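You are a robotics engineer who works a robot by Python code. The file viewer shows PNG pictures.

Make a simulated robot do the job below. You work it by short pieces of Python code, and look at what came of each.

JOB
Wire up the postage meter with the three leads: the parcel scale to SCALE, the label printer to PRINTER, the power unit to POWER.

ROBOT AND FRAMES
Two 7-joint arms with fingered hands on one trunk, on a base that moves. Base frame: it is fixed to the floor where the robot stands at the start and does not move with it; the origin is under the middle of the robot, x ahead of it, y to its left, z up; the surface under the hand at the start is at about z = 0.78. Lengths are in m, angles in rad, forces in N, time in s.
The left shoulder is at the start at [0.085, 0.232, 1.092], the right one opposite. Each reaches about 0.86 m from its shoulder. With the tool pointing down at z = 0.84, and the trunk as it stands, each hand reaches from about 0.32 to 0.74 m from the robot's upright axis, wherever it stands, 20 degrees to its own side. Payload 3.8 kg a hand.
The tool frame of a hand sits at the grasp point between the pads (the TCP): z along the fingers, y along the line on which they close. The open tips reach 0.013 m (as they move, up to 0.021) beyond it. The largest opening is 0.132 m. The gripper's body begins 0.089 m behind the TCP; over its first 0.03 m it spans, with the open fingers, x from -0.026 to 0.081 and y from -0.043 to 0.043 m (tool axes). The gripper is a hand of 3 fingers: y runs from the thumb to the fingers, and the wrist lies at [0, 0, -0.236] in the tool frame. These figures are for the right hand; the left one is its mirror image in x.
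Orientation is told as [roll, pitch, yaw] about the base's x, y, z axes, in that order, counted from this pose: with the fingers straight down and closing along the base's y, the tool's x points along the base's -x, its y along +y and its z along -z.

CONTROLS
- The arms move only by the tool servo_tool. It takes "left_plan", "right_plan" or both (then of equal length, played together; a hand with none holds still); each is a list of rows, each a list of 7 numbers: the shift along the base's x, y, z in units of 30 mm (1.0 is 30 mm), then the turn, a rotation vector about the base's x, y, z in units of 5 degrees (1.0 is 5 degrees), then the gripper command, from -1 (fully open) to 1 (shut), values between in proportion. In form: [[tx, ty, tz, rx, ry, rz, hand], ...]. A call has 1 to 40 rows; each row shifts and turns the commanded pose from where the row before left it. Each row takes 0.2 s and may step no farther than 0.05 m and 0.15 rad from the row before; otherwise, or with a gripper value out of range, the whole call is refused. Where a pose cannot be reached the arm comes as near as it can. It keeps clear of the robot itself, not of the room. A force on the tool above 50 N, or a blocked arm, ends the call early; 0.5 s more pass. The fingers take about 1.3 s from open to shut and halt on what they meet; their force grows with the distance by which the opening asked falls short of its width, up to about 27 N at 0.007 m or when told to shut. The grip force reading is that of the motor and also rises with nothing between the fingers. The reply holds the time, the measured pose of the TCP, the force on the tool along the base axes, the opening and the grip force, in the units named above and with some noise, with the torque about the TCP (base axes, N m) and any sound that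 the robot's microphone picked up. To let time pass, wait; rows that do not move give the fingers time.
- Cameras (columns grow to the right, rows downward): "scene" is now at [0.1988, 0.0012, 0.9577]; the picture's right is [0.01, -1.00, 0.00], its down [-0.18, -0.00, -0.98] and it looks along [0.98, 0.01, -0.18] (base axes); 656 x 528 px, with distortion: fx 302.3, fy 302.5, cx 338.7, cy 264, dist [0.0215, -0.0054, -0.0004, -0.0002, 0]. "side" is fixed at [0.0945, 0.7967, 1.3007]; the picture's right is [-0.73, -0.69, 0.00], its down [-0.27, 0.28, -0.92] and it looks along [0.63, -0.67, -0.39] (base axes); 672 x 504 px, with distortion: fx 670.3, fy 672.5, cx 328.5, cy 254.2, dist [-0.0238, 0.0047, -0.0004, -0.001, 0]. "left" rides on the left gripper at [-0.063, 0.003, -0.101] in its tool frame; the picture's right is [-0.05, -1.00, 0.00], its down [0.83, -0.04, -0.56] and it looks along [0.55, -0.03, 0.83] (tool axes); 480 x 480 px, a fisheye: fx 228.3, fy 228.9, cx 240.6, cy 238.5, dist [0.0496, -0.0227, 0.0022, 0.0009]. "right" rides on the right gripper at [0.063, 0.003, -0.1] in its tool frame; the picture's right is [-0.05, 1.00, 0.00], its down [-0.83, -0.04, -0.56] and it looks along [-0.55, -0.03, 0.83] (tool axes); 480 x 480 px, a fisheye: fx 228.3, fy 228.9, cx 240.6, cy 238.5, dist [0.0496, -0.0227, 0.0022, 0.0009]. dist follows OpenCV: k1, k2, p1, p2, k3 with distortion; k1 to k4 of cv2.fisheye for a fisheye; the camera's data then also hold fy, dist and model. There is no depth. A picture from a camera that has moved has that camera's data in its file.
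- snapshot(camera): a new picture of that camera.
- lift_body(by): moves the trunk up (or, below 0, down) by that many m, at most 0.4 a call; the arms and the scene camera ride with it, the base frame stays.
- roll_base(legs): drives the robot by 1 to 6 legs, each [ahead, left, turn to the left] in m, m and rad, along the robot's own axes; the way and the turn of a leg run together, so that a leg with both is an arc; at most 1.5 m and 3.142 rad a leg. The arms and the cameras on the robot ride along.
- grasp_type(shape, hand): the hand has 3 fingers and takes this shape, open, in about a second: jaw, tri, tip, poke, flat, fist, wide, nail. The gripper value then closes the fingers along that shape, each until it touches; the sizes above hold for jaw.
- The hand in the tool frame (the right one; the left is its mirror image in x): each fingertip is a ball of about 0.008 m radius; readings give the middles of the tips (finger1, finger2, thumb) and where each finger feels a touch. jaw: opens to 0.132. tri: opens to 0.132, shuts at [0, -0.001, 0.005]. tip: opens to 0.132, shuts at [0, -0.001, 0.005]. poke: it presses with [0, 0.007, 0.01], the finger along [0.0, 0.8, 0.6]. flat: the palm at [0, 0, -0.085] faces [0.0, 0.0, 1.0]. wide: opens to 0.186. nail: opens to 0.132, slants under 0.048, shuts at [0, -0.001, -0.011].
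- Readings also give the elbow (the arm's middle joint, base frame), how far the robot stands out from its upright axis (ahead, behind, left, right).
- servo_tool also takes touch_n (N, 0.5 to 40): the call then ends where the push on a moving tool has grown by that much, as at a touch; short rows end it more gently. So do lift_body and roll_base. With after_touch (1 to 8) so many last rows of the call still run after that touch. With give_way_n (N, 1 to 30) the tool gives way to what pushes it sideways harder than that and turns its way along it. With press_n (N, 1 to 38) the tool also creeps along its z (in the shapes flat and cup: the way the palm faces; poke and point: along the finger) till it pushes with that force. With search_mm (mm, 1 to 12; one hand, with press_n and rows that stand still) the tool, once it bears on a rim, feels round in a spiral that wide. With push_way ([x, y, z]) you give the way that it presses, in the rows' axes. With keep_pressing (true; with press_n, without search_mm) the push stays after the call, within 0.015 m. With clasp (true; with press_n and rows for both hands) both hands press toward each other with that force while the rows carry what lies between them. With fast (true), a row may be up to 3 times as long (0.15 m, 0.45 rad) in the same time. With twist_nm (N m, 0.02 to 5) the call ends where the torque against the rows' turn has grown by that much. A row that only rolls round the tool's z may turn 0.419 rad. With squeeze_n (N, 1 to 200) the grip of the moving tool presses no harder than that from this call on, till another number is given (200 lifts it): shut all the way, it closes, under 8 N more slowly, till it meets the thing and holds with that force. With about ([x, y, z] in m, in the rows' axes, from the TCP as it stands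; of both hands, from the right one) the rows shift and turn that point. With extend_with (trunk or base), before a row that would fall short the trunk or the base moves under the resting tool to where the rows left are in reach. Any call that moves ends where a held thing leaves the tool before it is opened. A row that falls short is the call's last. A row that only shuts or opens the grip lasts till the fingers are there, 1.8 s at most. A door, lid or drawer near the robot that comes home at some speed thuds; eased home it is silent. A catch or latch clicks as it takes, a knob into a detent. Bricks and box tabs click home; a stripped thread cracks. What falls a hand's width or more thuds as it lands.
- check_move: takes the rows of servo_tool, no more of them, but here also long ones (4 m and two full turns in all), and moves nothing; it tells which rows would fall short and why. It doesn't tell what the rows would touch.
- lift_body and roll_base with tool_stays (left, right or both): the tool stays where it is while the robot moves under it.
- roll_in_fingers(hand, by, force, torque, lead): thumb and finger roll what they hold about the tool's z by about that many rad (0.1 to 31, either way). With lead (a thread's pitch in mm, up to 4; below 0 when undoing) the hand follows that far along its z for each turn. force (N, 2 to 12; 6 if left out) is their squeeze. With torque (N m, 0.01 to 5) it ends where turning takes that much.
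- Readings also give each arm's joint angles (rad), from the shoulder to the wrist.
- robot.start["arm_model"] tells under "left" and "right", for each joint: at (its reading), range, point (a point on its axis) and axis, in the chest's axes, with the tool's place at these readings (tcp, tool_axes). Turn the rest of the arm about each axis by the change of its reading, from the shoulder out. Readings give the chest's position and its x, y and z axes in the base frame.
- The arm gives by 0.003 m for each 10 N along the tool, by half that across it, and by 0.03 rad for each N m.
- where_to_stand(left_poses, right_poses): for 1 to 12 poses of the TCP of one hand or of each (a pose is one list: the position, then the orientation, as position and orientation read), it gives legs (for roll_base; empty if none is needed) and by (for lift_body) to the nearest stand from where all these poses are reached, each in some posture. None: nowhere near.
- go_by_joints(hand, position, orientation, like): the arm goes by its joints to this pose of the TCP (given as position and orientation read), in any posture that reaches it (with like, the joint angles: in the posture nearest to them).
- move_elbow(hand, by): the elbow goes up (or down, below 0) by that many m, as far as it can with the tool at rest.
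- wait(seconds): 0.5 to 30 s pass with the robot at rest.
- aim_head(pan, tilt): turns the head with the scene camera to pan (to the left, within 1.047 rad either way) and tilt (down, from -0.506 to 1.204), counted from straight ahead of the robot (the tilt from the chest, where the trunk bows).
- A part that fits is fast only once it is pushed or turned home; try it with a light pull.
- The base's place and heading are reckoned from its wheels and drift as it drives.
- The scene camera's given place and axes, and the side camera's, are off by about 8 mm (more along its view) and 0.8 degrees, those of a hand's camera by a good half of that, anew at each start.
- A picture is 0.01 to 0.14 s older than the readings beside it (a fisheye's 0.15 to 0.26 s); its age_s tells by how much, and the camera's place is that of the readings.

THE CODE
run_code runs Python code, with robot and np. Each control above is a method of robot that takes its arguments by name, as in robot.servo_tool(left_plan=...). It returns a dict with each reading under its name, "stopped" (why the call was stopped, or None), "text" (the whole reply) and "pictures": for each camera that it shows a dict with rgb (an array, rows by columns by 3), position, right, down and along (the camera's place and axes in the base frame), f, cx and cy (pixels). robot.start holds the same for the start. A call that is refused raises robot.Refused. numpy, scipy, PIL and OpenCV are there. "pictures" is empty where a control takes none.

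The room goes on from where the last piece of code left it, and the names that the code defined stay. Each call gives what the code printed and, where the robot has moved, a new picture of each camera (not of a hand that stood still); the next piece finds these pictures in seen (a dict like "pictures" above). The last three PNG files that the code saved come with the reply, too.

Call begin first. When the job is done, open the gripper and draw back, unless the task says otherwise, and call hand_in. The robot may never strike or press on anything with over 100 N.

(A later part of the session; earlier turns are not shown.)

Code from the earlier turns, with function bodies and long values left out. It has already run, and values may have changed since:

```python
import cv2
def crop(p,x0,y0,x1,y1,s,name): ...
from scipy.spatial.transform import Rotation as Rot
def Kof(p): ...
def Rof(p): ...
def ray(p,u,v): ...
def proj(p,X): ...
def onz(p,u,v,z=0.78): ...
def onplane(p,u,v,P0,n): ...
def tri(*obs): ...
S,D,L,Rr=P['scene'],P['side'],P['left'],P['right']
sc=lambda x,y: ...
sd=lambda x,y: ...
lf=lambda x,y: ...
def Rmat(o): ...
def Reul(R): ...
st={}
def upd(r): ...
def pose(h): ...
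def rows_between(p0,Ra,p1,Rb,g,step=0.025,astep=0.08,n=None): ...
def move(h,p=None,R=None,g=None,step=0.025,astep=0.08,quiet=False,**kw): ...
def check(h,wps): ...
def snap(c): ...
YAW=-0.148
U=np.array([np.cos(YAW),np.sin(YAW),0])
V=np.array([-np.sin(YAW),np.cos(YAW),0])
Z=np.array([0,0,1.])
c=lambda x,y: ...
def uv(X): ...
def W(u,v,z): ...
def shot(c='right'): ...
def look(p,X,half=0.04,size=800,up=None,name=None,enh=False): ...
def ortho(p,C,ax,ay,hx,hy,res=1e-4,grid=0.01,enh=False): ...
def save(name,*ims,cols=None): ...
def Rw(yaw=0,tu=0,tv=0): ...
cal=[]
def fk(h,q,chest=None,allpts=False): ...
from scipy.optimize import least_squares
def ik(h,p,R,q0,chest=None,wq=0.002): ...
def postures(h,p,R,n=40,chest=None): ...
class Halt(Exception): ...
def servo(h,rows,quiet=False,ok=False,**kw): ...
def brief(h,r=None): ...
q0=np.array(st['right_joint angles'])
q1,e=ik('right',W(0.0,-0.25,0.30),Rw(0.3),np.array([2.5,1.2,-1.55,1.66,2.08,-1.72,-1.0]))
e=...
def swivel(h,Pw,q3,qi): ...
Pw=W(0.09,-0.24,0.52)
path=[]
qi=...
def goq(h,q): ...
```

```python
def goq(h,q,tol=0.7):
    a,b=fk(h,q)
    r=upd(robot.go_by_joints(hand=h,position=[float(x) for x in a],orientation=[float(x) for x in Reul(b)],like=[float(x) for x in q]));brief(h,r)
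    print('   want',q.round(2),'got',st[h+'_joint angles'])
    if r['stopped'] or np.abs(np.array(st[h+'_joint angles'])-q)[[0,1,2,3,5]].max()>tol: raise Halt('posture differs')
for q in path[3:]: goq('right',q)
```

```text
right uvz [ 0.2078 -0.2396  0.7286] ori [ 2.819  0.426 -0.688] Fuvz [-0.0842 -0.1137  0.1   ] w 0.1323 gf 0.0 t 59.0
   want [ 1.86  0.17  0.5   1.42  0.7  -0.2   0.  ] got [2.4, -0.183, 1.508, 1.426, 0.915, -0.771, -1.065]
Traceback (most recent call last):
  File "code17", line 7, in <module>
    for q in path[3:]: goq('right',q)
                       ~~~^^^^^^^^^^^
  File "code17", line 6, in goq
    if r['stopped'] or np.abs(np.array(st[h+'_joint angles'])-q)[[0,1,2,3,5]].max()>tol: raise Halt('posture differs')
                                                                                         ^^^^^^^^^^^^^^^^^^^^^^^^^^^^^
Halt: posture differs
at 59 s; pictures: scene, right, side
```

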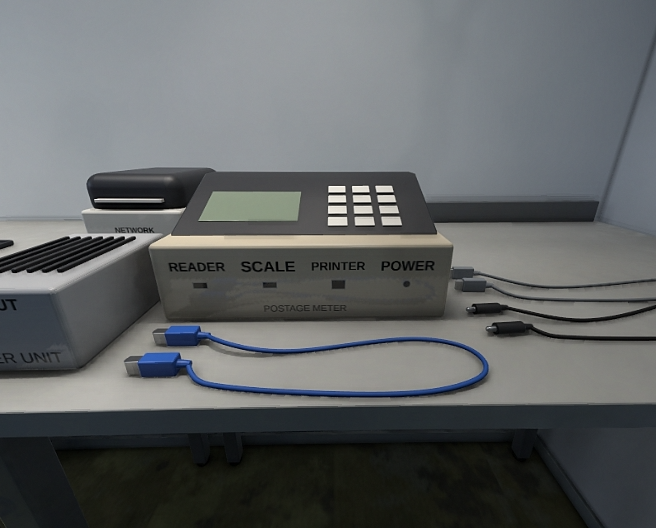

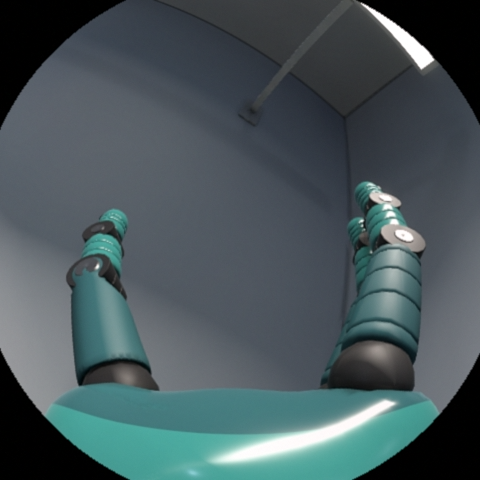

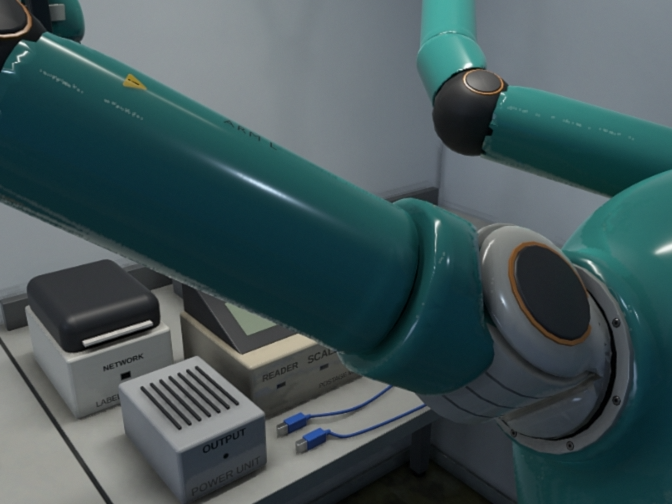

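```python
print(uv(st['right_elbow']))
r=upd(robot.move_elbow(hand='right',by=-0.2));brief('right',r);print(st['right_joint angles'],uv(st['right_elbow']))
qn=np.array(st['right_joint angles'])
for s in np.linspace(0,1,6):
    a,b,pts=fk('right',qn+(path[5]-qn)*s,allpts=True);print(uv(a).round(2),uv(pts[3]).round(2),uv(pts[5]).round(2))
try: goq('right',path[5])
except (robot.Refused,Halt) as e: print('no:',e)
```

```text
[-0.1134 -0.0743  0.3786]
right uvz [ 0.2082 -0.2398  0.7281] ori [ 2.82   0.426 -0.686] Fuvz [ 1.0732  0.2611 -0.1   ] w 0.1323 gf 0.0 t 60.9 | right hand out of reach, approached as far as the arm can: row 1
[1.869, 0.159, 0.513, 1.41, 0.744, -0.202, -0.058] [-0.0569 -0.1945  0.2693]
[ 0.21 -0.24  0.73] [-0.06 -0.19  0.27] [ 0.09 -0.24  0.52]
[ 0.18 -0.16  0.76] [-0.05 -0.24  0.29] [ 0.07 -0.23  0.56]
[ 0.18 -0.1   0.74] [-0.05 -0.28  0.31] [ 0.06 -0.22  0.58]
[ 0.2  -0.05  0.68] [-0.06 -0.33  0.32] [ 0.06 -0.21  0.57]
[ 0.24 -0.05  0.59] [-0.07 -0.37  0.34] [ 0.07 -0.21  0.56]
[ 0.28 -0.1   0.49] [-0.09 -0.41  0.35] [ 0.09 -0.24  0.52]
right uvz [ 0.2786 -0.105   0.4902] ori [ 1.39  -0.612 -0.857] Fuvz [-0.4442  0.9448  1.1   ] w 0.1323 gf 0.0 t 64.4
   want [ 1.94  1.   -0.7   1.42  1.2  -0.8  -0.3 ] got [1.967, 1.03, -0.77, 1.426, 1.218, -0.756, -0.271]
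at 64 s; pictures: scene, right, side
```

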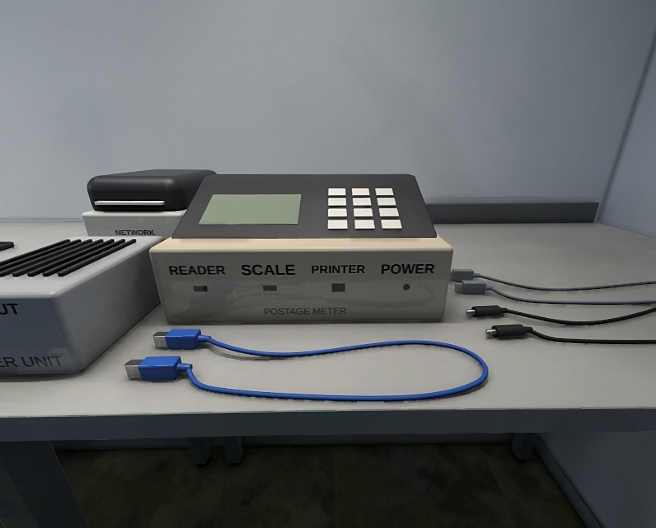

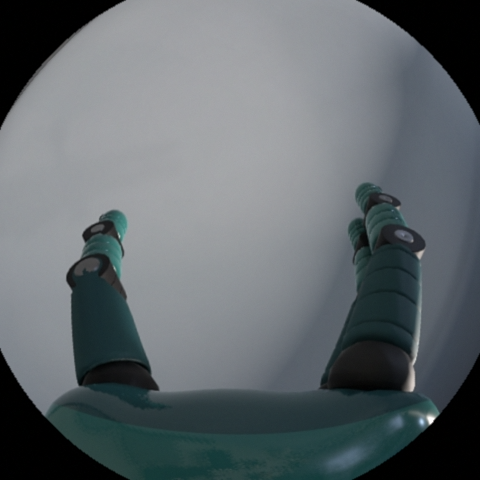

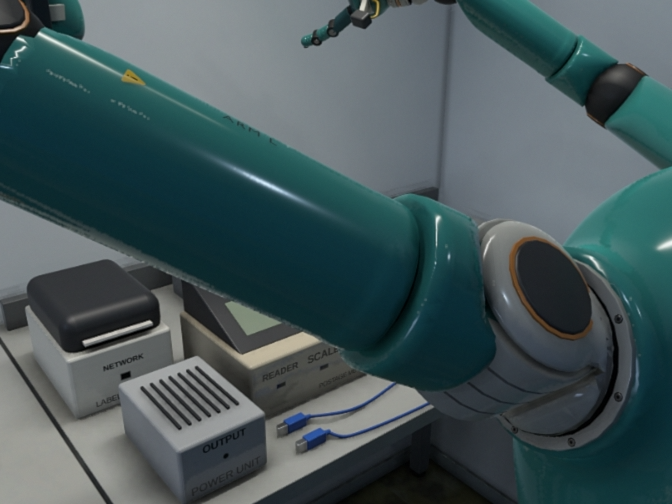

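```python
goq('right',path[6])
r=move('right',W(0.05,-0.15,0.24),Rw(0.0));print(st['right_joint angles'],uv(st['right_elbow']))
cal=cal[:4]+[cal[-1]]
calA=list(cal);cal=[]
def settle(): upd(robot.wait(seconds=0.5))
for pos,R in [(W(0.05,-0.12,0.20),Rw(np.pi/2)),(W(0.05,-0.07,0.19),Rw(0.8)),(W(0.04,-0.06,0.18),Rw(0)),(W(0.02,-0.02,0.18),Rw(-0.8)),(W(0.04,-0.06,0.19),Rw(0,0.4,0)),(W(0.02,-0.06,0.18),Rw(0,0,-0.45)),(W(-0.04,-0.06,0.12),Rw(0,0,-0.4)),(W(-0.05,-0.10,0.06),Rw(0.3,0,-0.1)),(W(-0.04,0.0,0.05),Rw(0,0,-0.3))]:
    r=move('right',pos,R)
    settle();print(st['right_joint angles'])
    cal.append(shot())
save('a.png',*[p['rgb'] for p in cal],cols=3)
```

```text
right uvz [ 0.199  -0.1466  0.3451] ori [ 0.527 -0.436 -0.261] Fuvz [-0.5492 -0.3852 -0.2   ] w 0.1323 gf 0.1 t 66.0
   want [ 2.27  1.17 -1.3   1.43  1.8  -1.2  -0.6 ] got [2.257, 1.162, -1.274, 1.431, 1.787, -1.216, -0.595]
right uvz [ 0.0507 -0.1497  0.2379] ori [0.001 0.001 0.002] Fuvz [ 0.0442 -0.2967 -0.3   ] w 0.1323 gf 0.2 t 68.2
[2.32, 1.068, -1.435, 1.641, 1.963, -1.658, -0.483] [-0.1097 -0.3985  0.4372]
right uvz [ 0.0508 -0.1206  0.201 ] ori [ 0.003 -0.003  1.573] Fuvz [ 0.5596  0.9934 -0.3   ] w 0.1323 gf 0.2 t 73.2
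[2.143, 0.972, -1.293, 1.66, 1.834, -1.672, -1.958]
right uvz [ 0.0509 -0.0689  0.1904] ori [-0.001  0.003  0.8  ] Fuvz [-0.1874  0.5787 -0.5   ] w 0.1323 gf 0.0 t 76.2
[2.239, 0.846, -1.363, 1.581, 1.864, -1.634, -1.133]
right uvz [ 0.0389 -0.0598  0.1815] ori [-0.005  0.003 -0.003] Fuvz [-0.0252 -0.5093  0.8   ] w 0.1323 gf 0.1 t 79.3
[2.274, 0.841, -1.429, 1.627, 1.89, -1.573, -0.291]
right uvz [ 0.0212 -0.0186  0.1775] ori [ 0.001  0.003 -0.795] Fuvz [-0.0191  0.806   0.2   ] w 0.1323 gf 0.1 t 82.2
[2.347, 0.754, -1.508, 1.62, 1.946, -1.494, 0.569]
right uvz [ 0.0387 -0.0614  0.1922] ori [ 0.399  0.001 -0.006] Fuvz [ 0.4104 -0.0399  0.5   ] w 0.1323 gf 0.0 t 86.3
[2.089, 1.079, -1.279, 1.784, 1.96, -1.276, -0.394]
right uvz [ 0.0196 -0.0593  0.1771] ori [-0.006 -0.448  0.002] Fuvz [-0.1831 -0.1284  0.2   ] w 0.1323 gf 0.0 t 89.5
[2.351, 0.922, -1.492, 2.103, 1.473, -1.449, 0.14]
right uvz [-0.0384 -0.06    0.12  ] ori [ 0.003 -0.403 -0.002] Fuvz [-0.583   0.5197 -0.7   ] w 0.1323 gf 0.0 t 91.2
[2.274, 0.878, -1.522, 2.285, 1.393, -1.438, 0.361]
right uvz [-0.0501 -0.1013  0.0614] ori [-0.023 -0.098  0.305] Fuvz [ 0.4104 -0.0399 -0.2   ] w 0.1323 gf 0.0 t 93.4
[2.133, 0.997, -1.583, 2.204, 1.557, -1.3, -0.204]
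right uvz [-0.0431  0.0014  0.0502] ori [-0.005 -0.297  0.   ] Fuvz [0.0989 0.0147 0.2   ] w 0.1323 gf 0.0 t 95.3
[2.164, 0.634, -1.581, 2.073, 1.344, -1.384, 0.38]
at 96 s; pictures: scene, right, side, a.png
```

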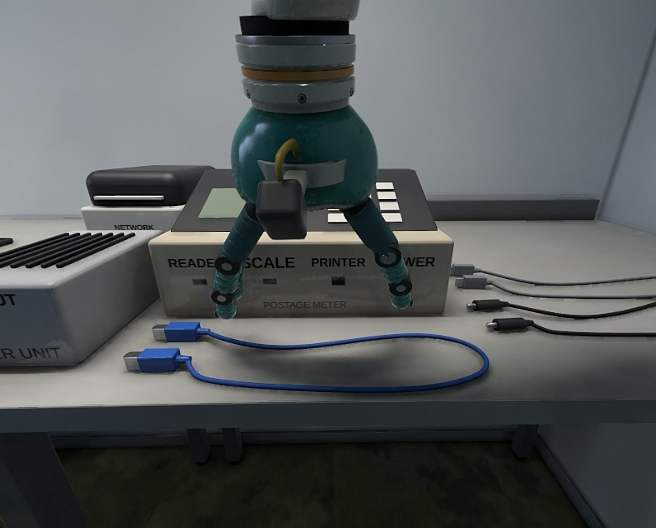

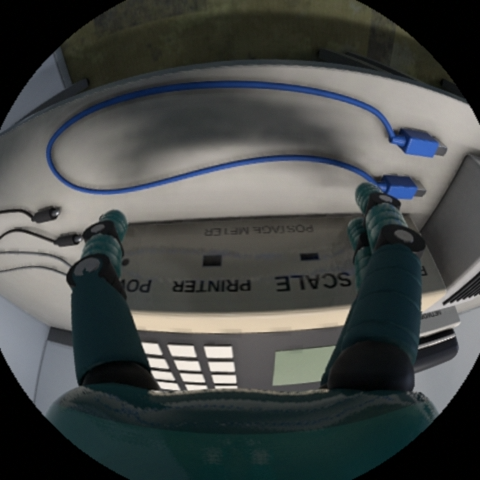

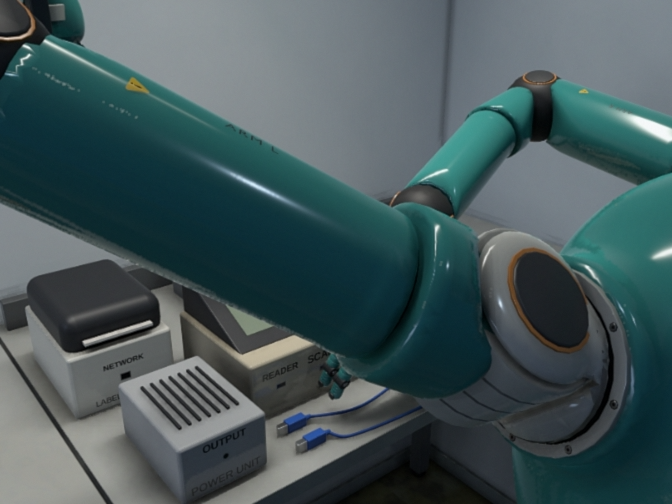

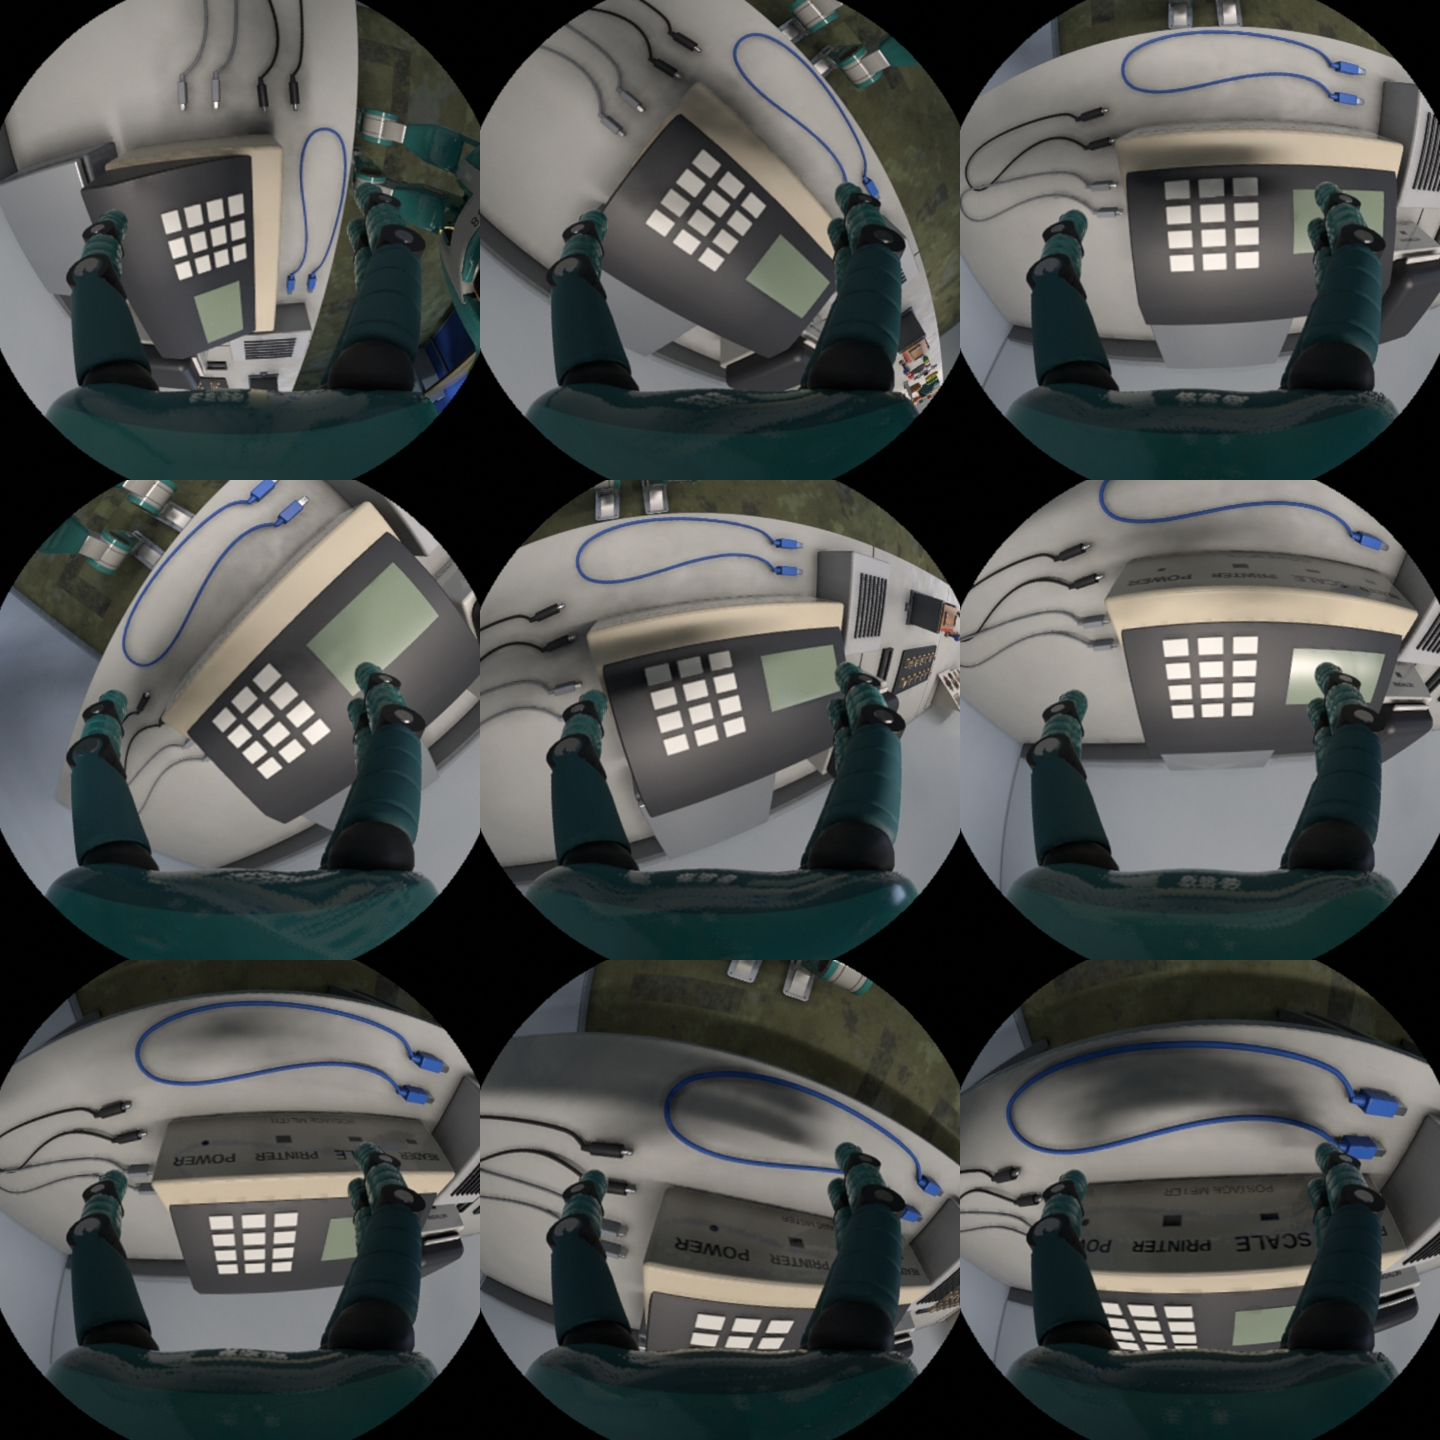

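```python
c0,c2,c5=cal[0],cal[2],cal[5]
k00=tri((c2,217,189),(c5,215,168),(cal[6],221,262));k02=tri((c2,285,187),(c5,284,165),(cal[6],284,261));k30=tri((c2,222,263),(c5,222,231),(cal[6],227,309))
print([ (uv(k[0]),k[1]) for k in (k00,k02,k30)])
K0=k00[0];ea=(k02[0]-K0)/2;eb=(k30[0]-K0)/3
def keycents(p,K0,ea,eb):
    ax=ea/np.linalg.norm(ea);ay=eb-ax*(eb@ax);ay/=np.linalg.norm(ay);C=K0+ea+1.5*eb;res=2e-4
    im=ortho(p,C,ax,ay,0.05,0.06,res=res,grid=0).astype(float).mean(2)
    out={}
    for i in range(3):
        for j in range(4):
            X=K0+i*ea+j*eb;c=np.array([im.shape[1]/2+(X-C)@ax/res,im.shape[0]/2-(X-C)@ay/res])
            for it in range(4):
                hx=int(np.linalg.norm(ea)/res/2);hy=int(np.linalg.norm(eb)/res/2);x0,y0=int(round(c[0])),int(round(c[1]))
                w=im[y0-hy:y0+hy+1,x0-hx:x0+hx+1];lo,hi=np.percentile(w,[5,70])
                m=np.clip((w-lo)/(hi-lo)*2-0.5,0,1);yy,xx=np.mgrid[-hy:hy+1,-hx:hx+1]
                c=np.array([x0+(m*xx).sum()/m.sum(),y0+(m*yy).sum()/m.sum()])
            if hi-lo>70:
                out[i,j]=proj(p,C+(c[0]-im.shape[1]/2)*res*ax-(c[1]-im.shape[0]/2)*res*ay)
    return out,im
allc=calA+cal[:7]
kc=[keycents(p,K0,ea,eb) for p in allc]
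save('a.png',*[np.repeat(k[1][::2,::2,None],3,2).astype(np.uint8) for k in kc],cols=6)
print([len(k[0]) for k in kc])
for p in allc[:3]+allc[-3:]:
    print(p['Rt'].T@(p['position']-p['tcp']),Rot.from_matrix(p['Rt'].T@Rof(p)).as_rotvec())
```

```text
[(array([ 0.0505, -0.0823,  0.0923]), array([0.0007, 0.0011, 0.001 ])), (array([ 0.0505, -0.0239,  0.0937]), array([0.0006, 0.0005, 0.0001])), (array([ 0.1115, -0.0825,  0.1184]), array([0.0001, 0.0004, 0.0004]))]
Traceback (most recent call last):
  File "code20", line 22, in <module>
    kc=[keycents(p,K0,ea,eb) for p in allc]
        ~~~~~~~~^^^^^^^^^^^^
  File "code20", line 17, in keycents
    c=np.array([x0+(m*xx).sum()/m.sum(),y0+(m*yy).sum()/m.sum()])
                    ~^~~
ValueError: operands could not be broadcast together with shapes (111,146) (111,147)
at 96 s; pictures: none, as the robot has not moved
```

```python
def keycents(p,K0,ea,eb):
    ax=ea/np.linalg.norm(ea);ay=eb-ax*(eb@ax);ay/=np.linalg.norm(ay);C=K0+ea+1.5*eb;res=2e-4
    im=ortho(p,C,ax,ay,0.07,0.07,res=res,grid=0).astype(float).mean(2)
    out={}
    for i in range(3):
        for j in range(4):
            X=K0+i*ea+j*eb;c=np.array([im.shape[1]/2+(X-C)@ax/res,im.shape[0]/2-(X-C)@ay/res])
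            for it in range(6):
                hx=int(np.linalg.norm(ea)/res/2);hy=int(np.linalg.norm(eb)/res/2);x0,y0=int(round(c[0])),int(round(c[1]))
                w=im[y0-hy:y0+hy+1,x0-hx:x0+hx+1];lo,hi=np.percentile(w,[8,65])
                m=np.clip((w-lo)/(hi-lo)*3-0.8,0,1);yy,xx=np.mgrid[-hy:hy+1,-hx:hx+1]
                c=np.array([x0+(m*xx).sum()/m.sum(),y0+(m*yy).sum()/m.sum()])
            if hi-lo>80:
                out[i,j]=proj(p,C+(c[0]-im.shape[1]/2)*res*ax-(c[1]-im.shape[0]/2)*res*ay)
    return out,im
kc=[keycents(p,K0,ea,eb) for p in allc]
save('a.png',*[np.repeat(k[1][::3,::3,None],3,2).astype(np.uint8) for k in kc],cols=6)
print([len(k[0]) for k in kc])
for p in allc[:3]+allc[-3:]:
    print(p['Rt'].T@(p['position']-p['tcp']),Rot.from_matrix(p['Rt'].T@Rof(p)).as_rotvec())
tc0=np.mean([p['Rt'].T@(p['position']-p['tcp']) for p in allc],0);Rc0=Rot.from_matrix([p['Rt'].T@Rof(p) for p in allc]).mean().as_matrix()
def corr(p,x):
    q=dict(p);Rc=Rof(p);q['position']=np.array(p['position'])+Rc@x[:3];Rn=Rc@Rot.from_rotvec(x[3:6]).as_matrix()
    q['right'],q['down'],q['along']=Rn.T;return q
def resid(x,sel):
    K0,ea,eb=x[6:9],x[9:12],x[12:15];out=[]
    for n in sel:
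        q=corr(allc[n],x);ks=list(kc[n][0])
        out.append((proj(q,[K0+i*ea+j*eb for i,j in ks])-np.array([kc[n][0][k] for k in ks])).ravel())
    return out
for sel in (range(12),range(5,12),range(5)):
    s=least_squares(lambda x:np.r_[np.concatenate(resid(x,sel)),x[:3]/0.004*0.5,x[3:6]/0.008*0.5],np.r_[np.zeros(6),K0,ea,eb],loss='soft_l1',f_scale=0.5,x_scale=0.001)
    print(s.x[:6],uv(s.x[6:9]),np.array([U,V,Z])@s.x[9:12],np.array([U,V,Z])@s.x[12:15]);print([ (r.reshape(-1,2).mean(0).round(1).tolist(),r.reshape(-1,2).std(0).max().round(2)) for r in resid(s.x,range(12))])
```

```text
[12, 12, 12, 12, 12, 12, 12, 9, 12, 10, 12, 12]
[ 0.0631  0.003  -0.1004] [-0.4546 -0.474   1.5733]
[ 0.0628  0.002  -0.1001] [-0.4554 -0.4745  1.5705]
[ 0.063   0.0044 -0.0997] [-0.4516 -0.4754  1.5701]
[ 0.0618  0.0028 -0.099 ] [-0.4528 -0.4771  1.5714]
[ 0.061   0.0011 -0.0998] [-0.4528 -0.4749  1.5732]
[ 0.0616  0.0031 -0.1006] [-0.4515 -0.475   1.5717]
[ 0.0022  0.0051 -0.0027 -0.0077 -0.0015  0.0037] [ 0.0544 -0.0807  0.0977] [0.     0.03   0.0001] [ 0.0203 -0.      0.009 ]
[([-0.2, 0.2], np.float64(0.23)), ([-4.4, -1.8], np.float64(4.28)), ([-1.0, -0.2], np.float64(0.14)), ([1.5, -0.7], np.float64(0.3)), ([-0.9, 0.1], np.float64(0.2)), ([1.1, 0.2], np.float64(0.19)), ([0.8, 0.5], np.float64(0.13)), ([0.6, -0.3], np.float64(0.13)), ([-0.6, 0.1], np.float64(0.16)), ([0.0, 0.8], np.float64(0.14)), ([0.3, 0.2], np.float64(0.13)), ([-0.2, -0.4], np.float64(0.13))]
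[ 0.003   0.0056 -0.0008 -0.0106 -0.0039  0.0066] [ 0.0554 -0.0801  0.0987] [0.0001 0.0297 0.0001] [ 0.0198 -0.0001  0.0091]
[([-1.3, -0.1], np.float64(0.12)), ([-6.0, -3.2], np.float64(4.35)), ([-1.9, -0.6], np.float64(0.17)), ([0.8, -1.1], np.float64(0.35)), ([-1.5, -0.3], np.float64(0.21)), ([0.0, -0.1], np.float64(0.06)), ([-0.1, 0.1], np.float64(0.12)), ([0.4, -0.5], np.float64(0.14)), ([-0.2, -0.1], np.float64(0.13)), ([-0.0, 0.5], np.float64(0.12)), ([0.1, -0.0], np.float64(0.1)), ([-0.1, 0.1], np.float64(0.1))]
[-0.0015  0.0008  0.0002  0.0023  0.0171 -0.0198] [ 0.0525 -0.0841  0.0906] [-0.0007  0.031  -0.0008] [0.0216 0.0013 0.0074]
[([0.4, -0.0], np.float64(0.92)), ([-1.4, -0.3], np.float64(3.57)), ([-0.2, -0.0], np.float64(0.32)), ([1.9, -0.3], np.float64(0.35)), ([-0.6, 0.4], np.float64(0.38)), ([1.6, -0.1], np.float64(0.93)), ([1.6, 0.8], np.float64(0.36)), ([0.3, 0.3], np.float64(0.67)), ([-2.7, 1.1], np.float64(1.31)), ([-3.9, 1.2], np.float64(0.34)), ([0.2, -2.1], np.float64(1.02)), ([-2.6, -2.8], np.float64(1.12))]
at 96 s; pictures: a.png
```

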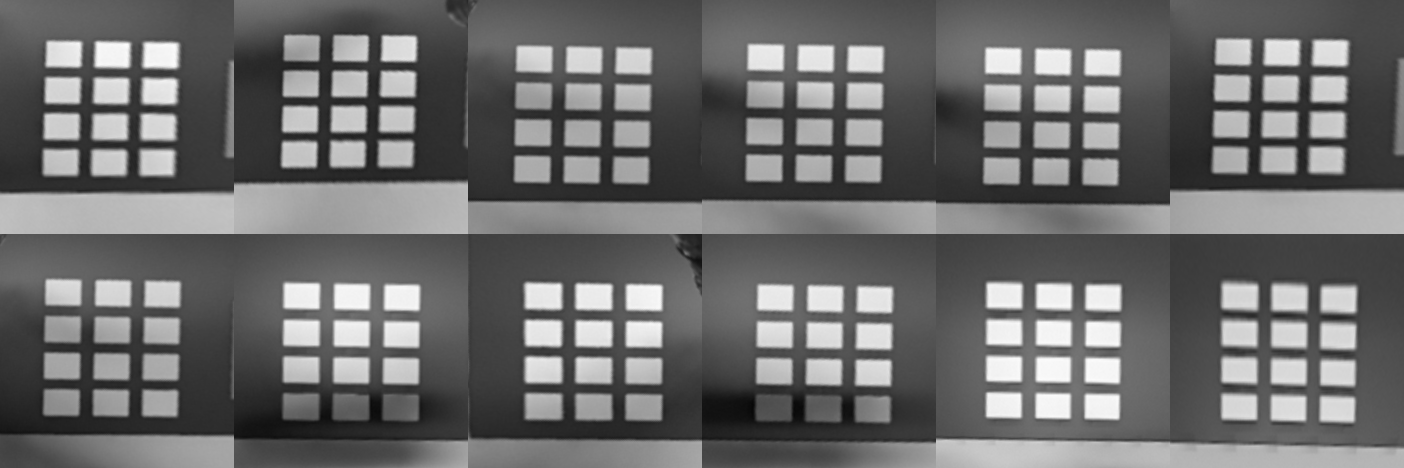

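```python
s=least_squares(lambda x:np.r_[np.concatenate(resid(x,[0,2,3,4,5,6,7,8,9,10,11])),x[:3]/0.004*0.5,x[3:6]/0.008*0.5],np.r_[np.zeros(6),K0,ea,eb],loss='soft_l1',f_scale=0.5,x_scale=0.001)
xc=s.x.copy()
kc=[keycents(corr(p,xc),xc[6:9],xc[9:12],xc[12:15]) for p in allc]
def fromtcp(p):
    q=dict(p);q['position']=p['tcp']+p['Rt']@tc0;q['right'],q['down'],q['along']=(p['Rt']@Rc0).T;return q
keep=list(allc)
for name,lst in (('picture pose',keep),('tcp pose',[fromtcp(p) for p in keep])):
    allc=lst
    for sel in (range(12),range(5,12)):
        s=least_squares(lambda x:np.r_[np.concatenate(resid(x,sel)),x[:3]/0.004*0.5,x[3:6]/0.008*0.5],xc,x_scale=0.001)
        print(name,s.x[:6],uv(s.x[6:9]),np.array([U,V,Z])@s.x[9:12],np.array([U,V,Z])@s.x[12:15],np.sqrt(np.mean(np.concatenate(resid(s.x,sel))**2)));print([ r.reshape(-1,2).mean(0).round(1).tolist() for r in resid(s.x,range(12))])
allc=keep
for p in allc:
    print((p['Rt'].T@(p['position']-p['tcp'])*1000).round(1),(Rot.from_matrix(Rc0.T@p['Rt'].T@Rof(p)).as_rotvec()*1000).round(1))
for i in range(3):
    settle();p=shot();print(st['right_position'],st['right_orientation'],p['position'],p['along'])
```

```text
picture pose [ 0.0032  0.0047 -0.0019 -0.0111 -0.0052  0.0026] [ 0.055  -0.0804  0.0977] [0.     0.0299 0.    ] [ 0.02   -0.0001  0.0092] 0.5850369202105842
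[[-0.6, 0.1], [-0.0, -0.1], [-1.3, -0.3], [1.4, -0.7], [-1.0, 0.0], [0.7, 0.1], [0.5, 0.5], [0.6, -0.3], [-0.4, 0.0], [0.1, 0.6], [0.4, 0.2], [-0.2, -0.2]]
picture pose [ 0.0033  0.0055 -0.0008 -0.0109 -0.0049  0.0058] [ 0.0554 -0.0801  0.0987] [0.0001 0.0297 0.0001] [ 0.0198 -0.0001  0.0091] 0.23681981927543636
[[-1.3, -0.1], [-0.9, -1.1], [-1.9, -0.6], [0.8, -1.1], [-1.5, -0.3], [0.0, -0.1], [-0.1, 0.1], [0.4, -0.5], [-0.2, -0.1], [-0.0, 0.5], [0.1, 0.0], [-0.1, 0.1]]
tcp pose [ 0.0023  0.0057 -0.0002 -0.0012  0.0021 -0.0042] [ 0.0552 -0.0798  0.0955] [-0.0003  0.03   -0.    ] [0.02   0.0002 0.0092] 0.5229973819318994
[[-0.5, 0.2], [-0.5, 0.1], [1.0, -1.0], [-0.2, 0.1], [0.3, 1.0], [0.3, -0.7], [-0.1, 0.0], [0.4, -0.5], [-0.5, 0.5], [-0.1, 0.2], [-0.3, 0.2], [0.4, -0.1]]
tcp pose [ 0.0024  0.0048  0.0006 -0.0049  0.0035 -0.0058] [ 0.0554 -0.0792  0.0955] [-0.0004  0.0299  0.0001] [0.02   0.0002 0.0091] 0.32999390894824004
[[-1.0, 0.5], [-1.3, 0.3], [1.0, -0.7], [-0.2, 0.3], [0.4, 1.2], [-0.1, -0.4], [-0.1, 0.3], [0.6, -0.5], [-0.5, 0.3], [-0.1, 0.0], [-0.1, 0.1], [0.4, 0.0]]
[  63.1    3.  -100.4] [-0.3  1.9  2.1]
[  62.8    2.  -100.1] [-1.3  2.8 -0.3]
[ 63.    4.4 -99.7] [ 0.3  0.2 -1.8]
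[  62.7    0.8 -101.4] [-1.  -0.8  1. ]
[  61.8    3.  -100.9] [-0.3  1.4 -1.2]
[ 62.7   2.6 -99. ] [1.6 0.7 1.6]
[  62.7    2.1 -100.1] [ 1.4 -2.2  0.3]
[ 61.2   2.2 -98.4] [-0.7 -1.6 -1.9]
[  61.6    2.7 -101.3] [ 0.5 -2.  -0.4]
[ 61.8   2.8 -99. ] [-1.4 -0.6 -0.4]
[ 61.    1.1 -99.8] [0.2 0.3 1.5]
[  61.6    3.1 -100.6] [ 0.8 -0.1 -0.4]
[0.5772, 0.2074, 0.8301] [-0.004, -0.295, -0.144] [0.4899 0.2223 0.9071] [ 0.76   -0.1425 -0.634 ]
[0.5773, 0.2074, 0.8301] [-0.004, -0.295, -0.146] [0.49   0.2223 0.9072] [ 0.76   -0.1426 -0.634 ]
[0.5773, 0.2074, 0.8301] [-0.004, -0.295, -0.146] [0.49   0.2223 0.9072] [ 0.7601 -0.1425 -0.6339]
at 97 s; pictures: scene, side
```

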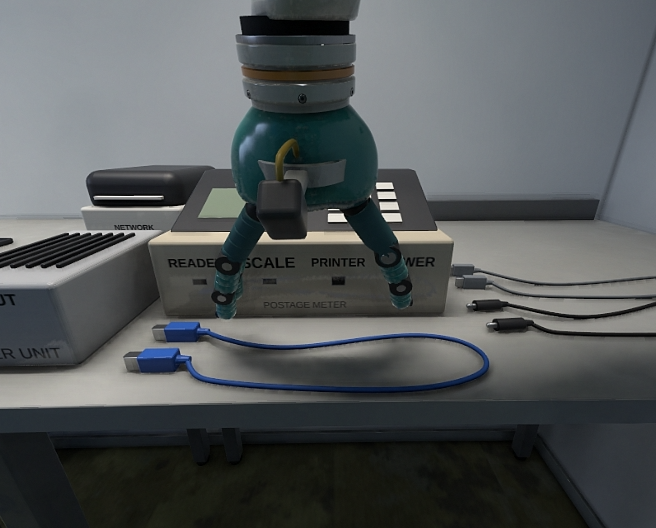

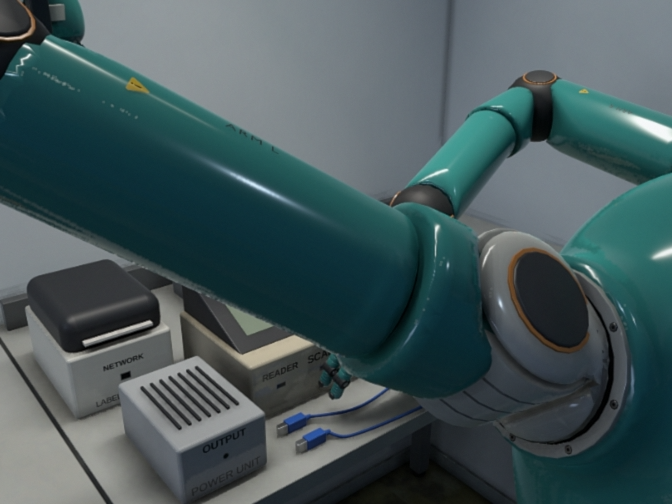

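```python
def avgpose(p):
    q=dict(p);q['position']=0.5*(p['position']+p['tcp']+p['Rt']@tc0)
    q['right'],q['down'],q['along']=Rot.from_matrix([Rof(p),p['Rt']@Rc0]).mean().as_matrix().T;return q
allc=[avgpose(p) for p in keep]
s=least_squares(lambda x:np.r_[np.concatenate(resid(x,range(12))),x[:3]/0.004*0.5,x[3:6]/0.008*0.5],xc,x_scale=0.001)
print(s.x[:6],uv(s.x[6:9]),np.sqrt(np.mean(np.concatenate(resid(s.x,range(12)))**2)))
xc=s.x.copy();allc=keep
def fix(p): return corr(avgpose(p),xc)
def incam():
    """hand camera described in the tool frame"""
    q=dict(cal[0]);q['position']=tc0.copy();q['right'],q['down'],q['along']=Rc0.T;return corr(q,xc)
TC=incam();print(TC['position'])
tips=np.array(st['right_fingertips']);print(proj(TC,tips))
im=cv2.resize(cal[0]['rgb'],None,fx=4,fy=4,interpolation=cv2.INTER_CUBIC)
for t in tips:
    c=proj(TC,t);rad=0.008/np.linalg.norm(t-TC['position'])*228*4
    cv2.circle(im,(int(c[0]*4+1.5),int(c[1]*4+1.5)),int(rad),(255,0,0),1)
save('a.png',im[680:1080,300:700],im[680:1080,1300:1700])
F=[fix(p) for p in cal[5:9]]
save('b.png',*[ortho(p,W(0.005,0.0,0.04),-V,Z,0.14,0.03,res=2e-4,enh=True) for p in F],cols=1)
```

```text
[ 0.0027  0.005  -0.001  -0.0072 -0.0013 -0.0006] [ 0.0551 -0.08    0.0966] 0.38052306890671816
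[ 0.0584  0.005  -0.1036]
[[368.8339 192.6928]
 [360.2558 229.1193]
 [111.7106 224.9959]]
at 97 s; pictures: a.png, b.png
```

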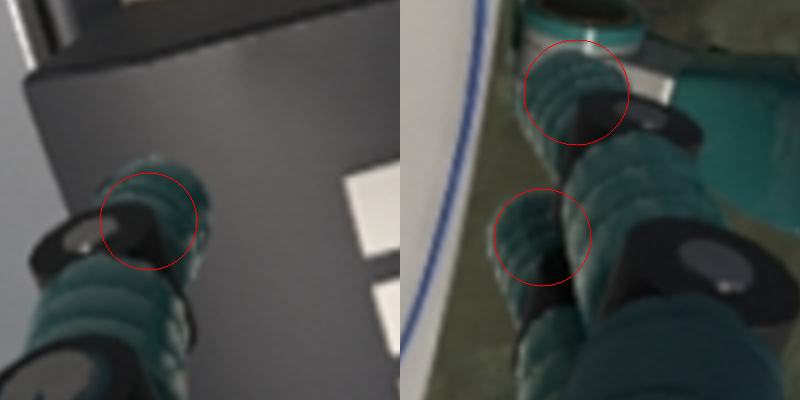

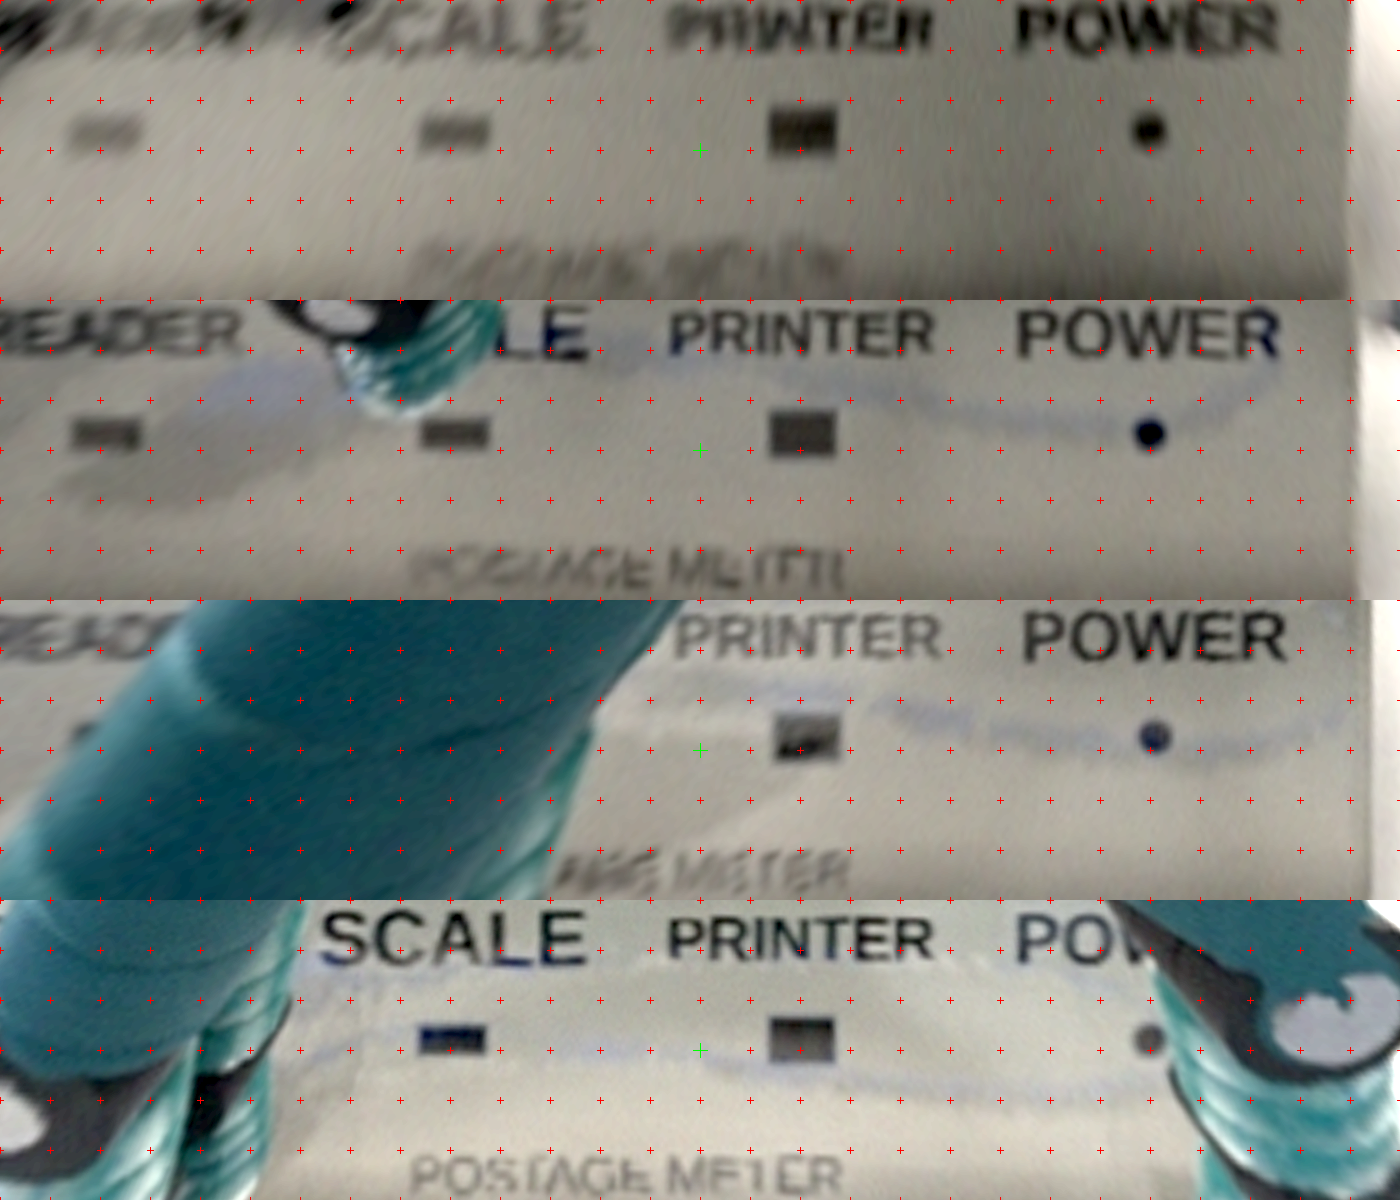

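```python
def o2p(p,C,ax,ay,hx,hy,res,x,y):
    X=np.array(C)+(x-hx/res)*res*np.array(ax)-(y-hy/res)*res*np.array(ay)
    u_,v_=proj(p,X);return (p,u_,v_)
g=lambda i,x,y:o2p(F[i],W(0.005,0,0.04),-V,Z,0.14,0.03,2e-4,x,y-300*i)
SOCK={}
for n,obs in dict(scale=[g(0,454,132),g(1,454,434),g(3,452,1039)],printer=[g(0,803,132),g(1,803,434),g(2,807,737),g(3,802,1040)],power=[g(0,1149,131),g(1,1150,433),g(2,1155,737),g(3,1150,1040)]).items():
    X,e=tri(*obs);SOCK[n]=X;print(n,uv(X),e)
r=move('right',W(-0.04,0.02,0.09),Rw(0.6))
r=move('right',W(-0.06,0.115,0.035),Rw(np.pi/2-0.5)) if False else None
r=move('right',W(-0.07,0.09,0.04),Rw(1.0))
settle();pb1=fix(shot())
r=move('right',W(-0.045,0.10,0.035),Rw(0,0,-0.35))
settle();pb2=fix(shot())
save('a.png',ortho(pb1,W(-0.05,0.125,0.008),-V,U,0.04,0.05,enh=True),ortho(pb2,W(-0.05,0.125,0.008),-V,U,0.04,0.05,enh=True))
```

```text
scale [0.0058 0.0499 0.0419] [0.0002 0.0003 0.0002]
printer [ 0.006  -0.0204  0.0416] [0.0002 0.0004 0.0002 0.0003]
power [ 0.0061 -0.0905  0.0415] [0.0003 0.0005 0.0003 0.0003]
right uvz [-0.0423  0.0149  0.0866] ori [0.001 0.009 0.571] Fuvz [-11.2009  -6.9274  -2.7   ] w 0.1315 gf 0.0 t 99.6 | right_touch: [-, -, [-0.0052, -0.0821, 0.0026]]
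right uvz [-0.067   0.0939  0.0431] ori [-0.002 -0.007  1.026] Fuvz [-3.106  -0.8675  0.    ] w 0.1317 gf 0.1 t 101.5 | right_touch: [-, -, [-0.0048, -0.081, 0.0032]]
right uvz [-0.0423  0.0999  0.036 ] ori [-0.011 -0.358 -0.002] Fuvz [ 0.7218 -0.0946 -0.3   ] w 0.1317 gf 0.1 t 105.2
at 106 s; pictures: scene, right, side, a.png
```

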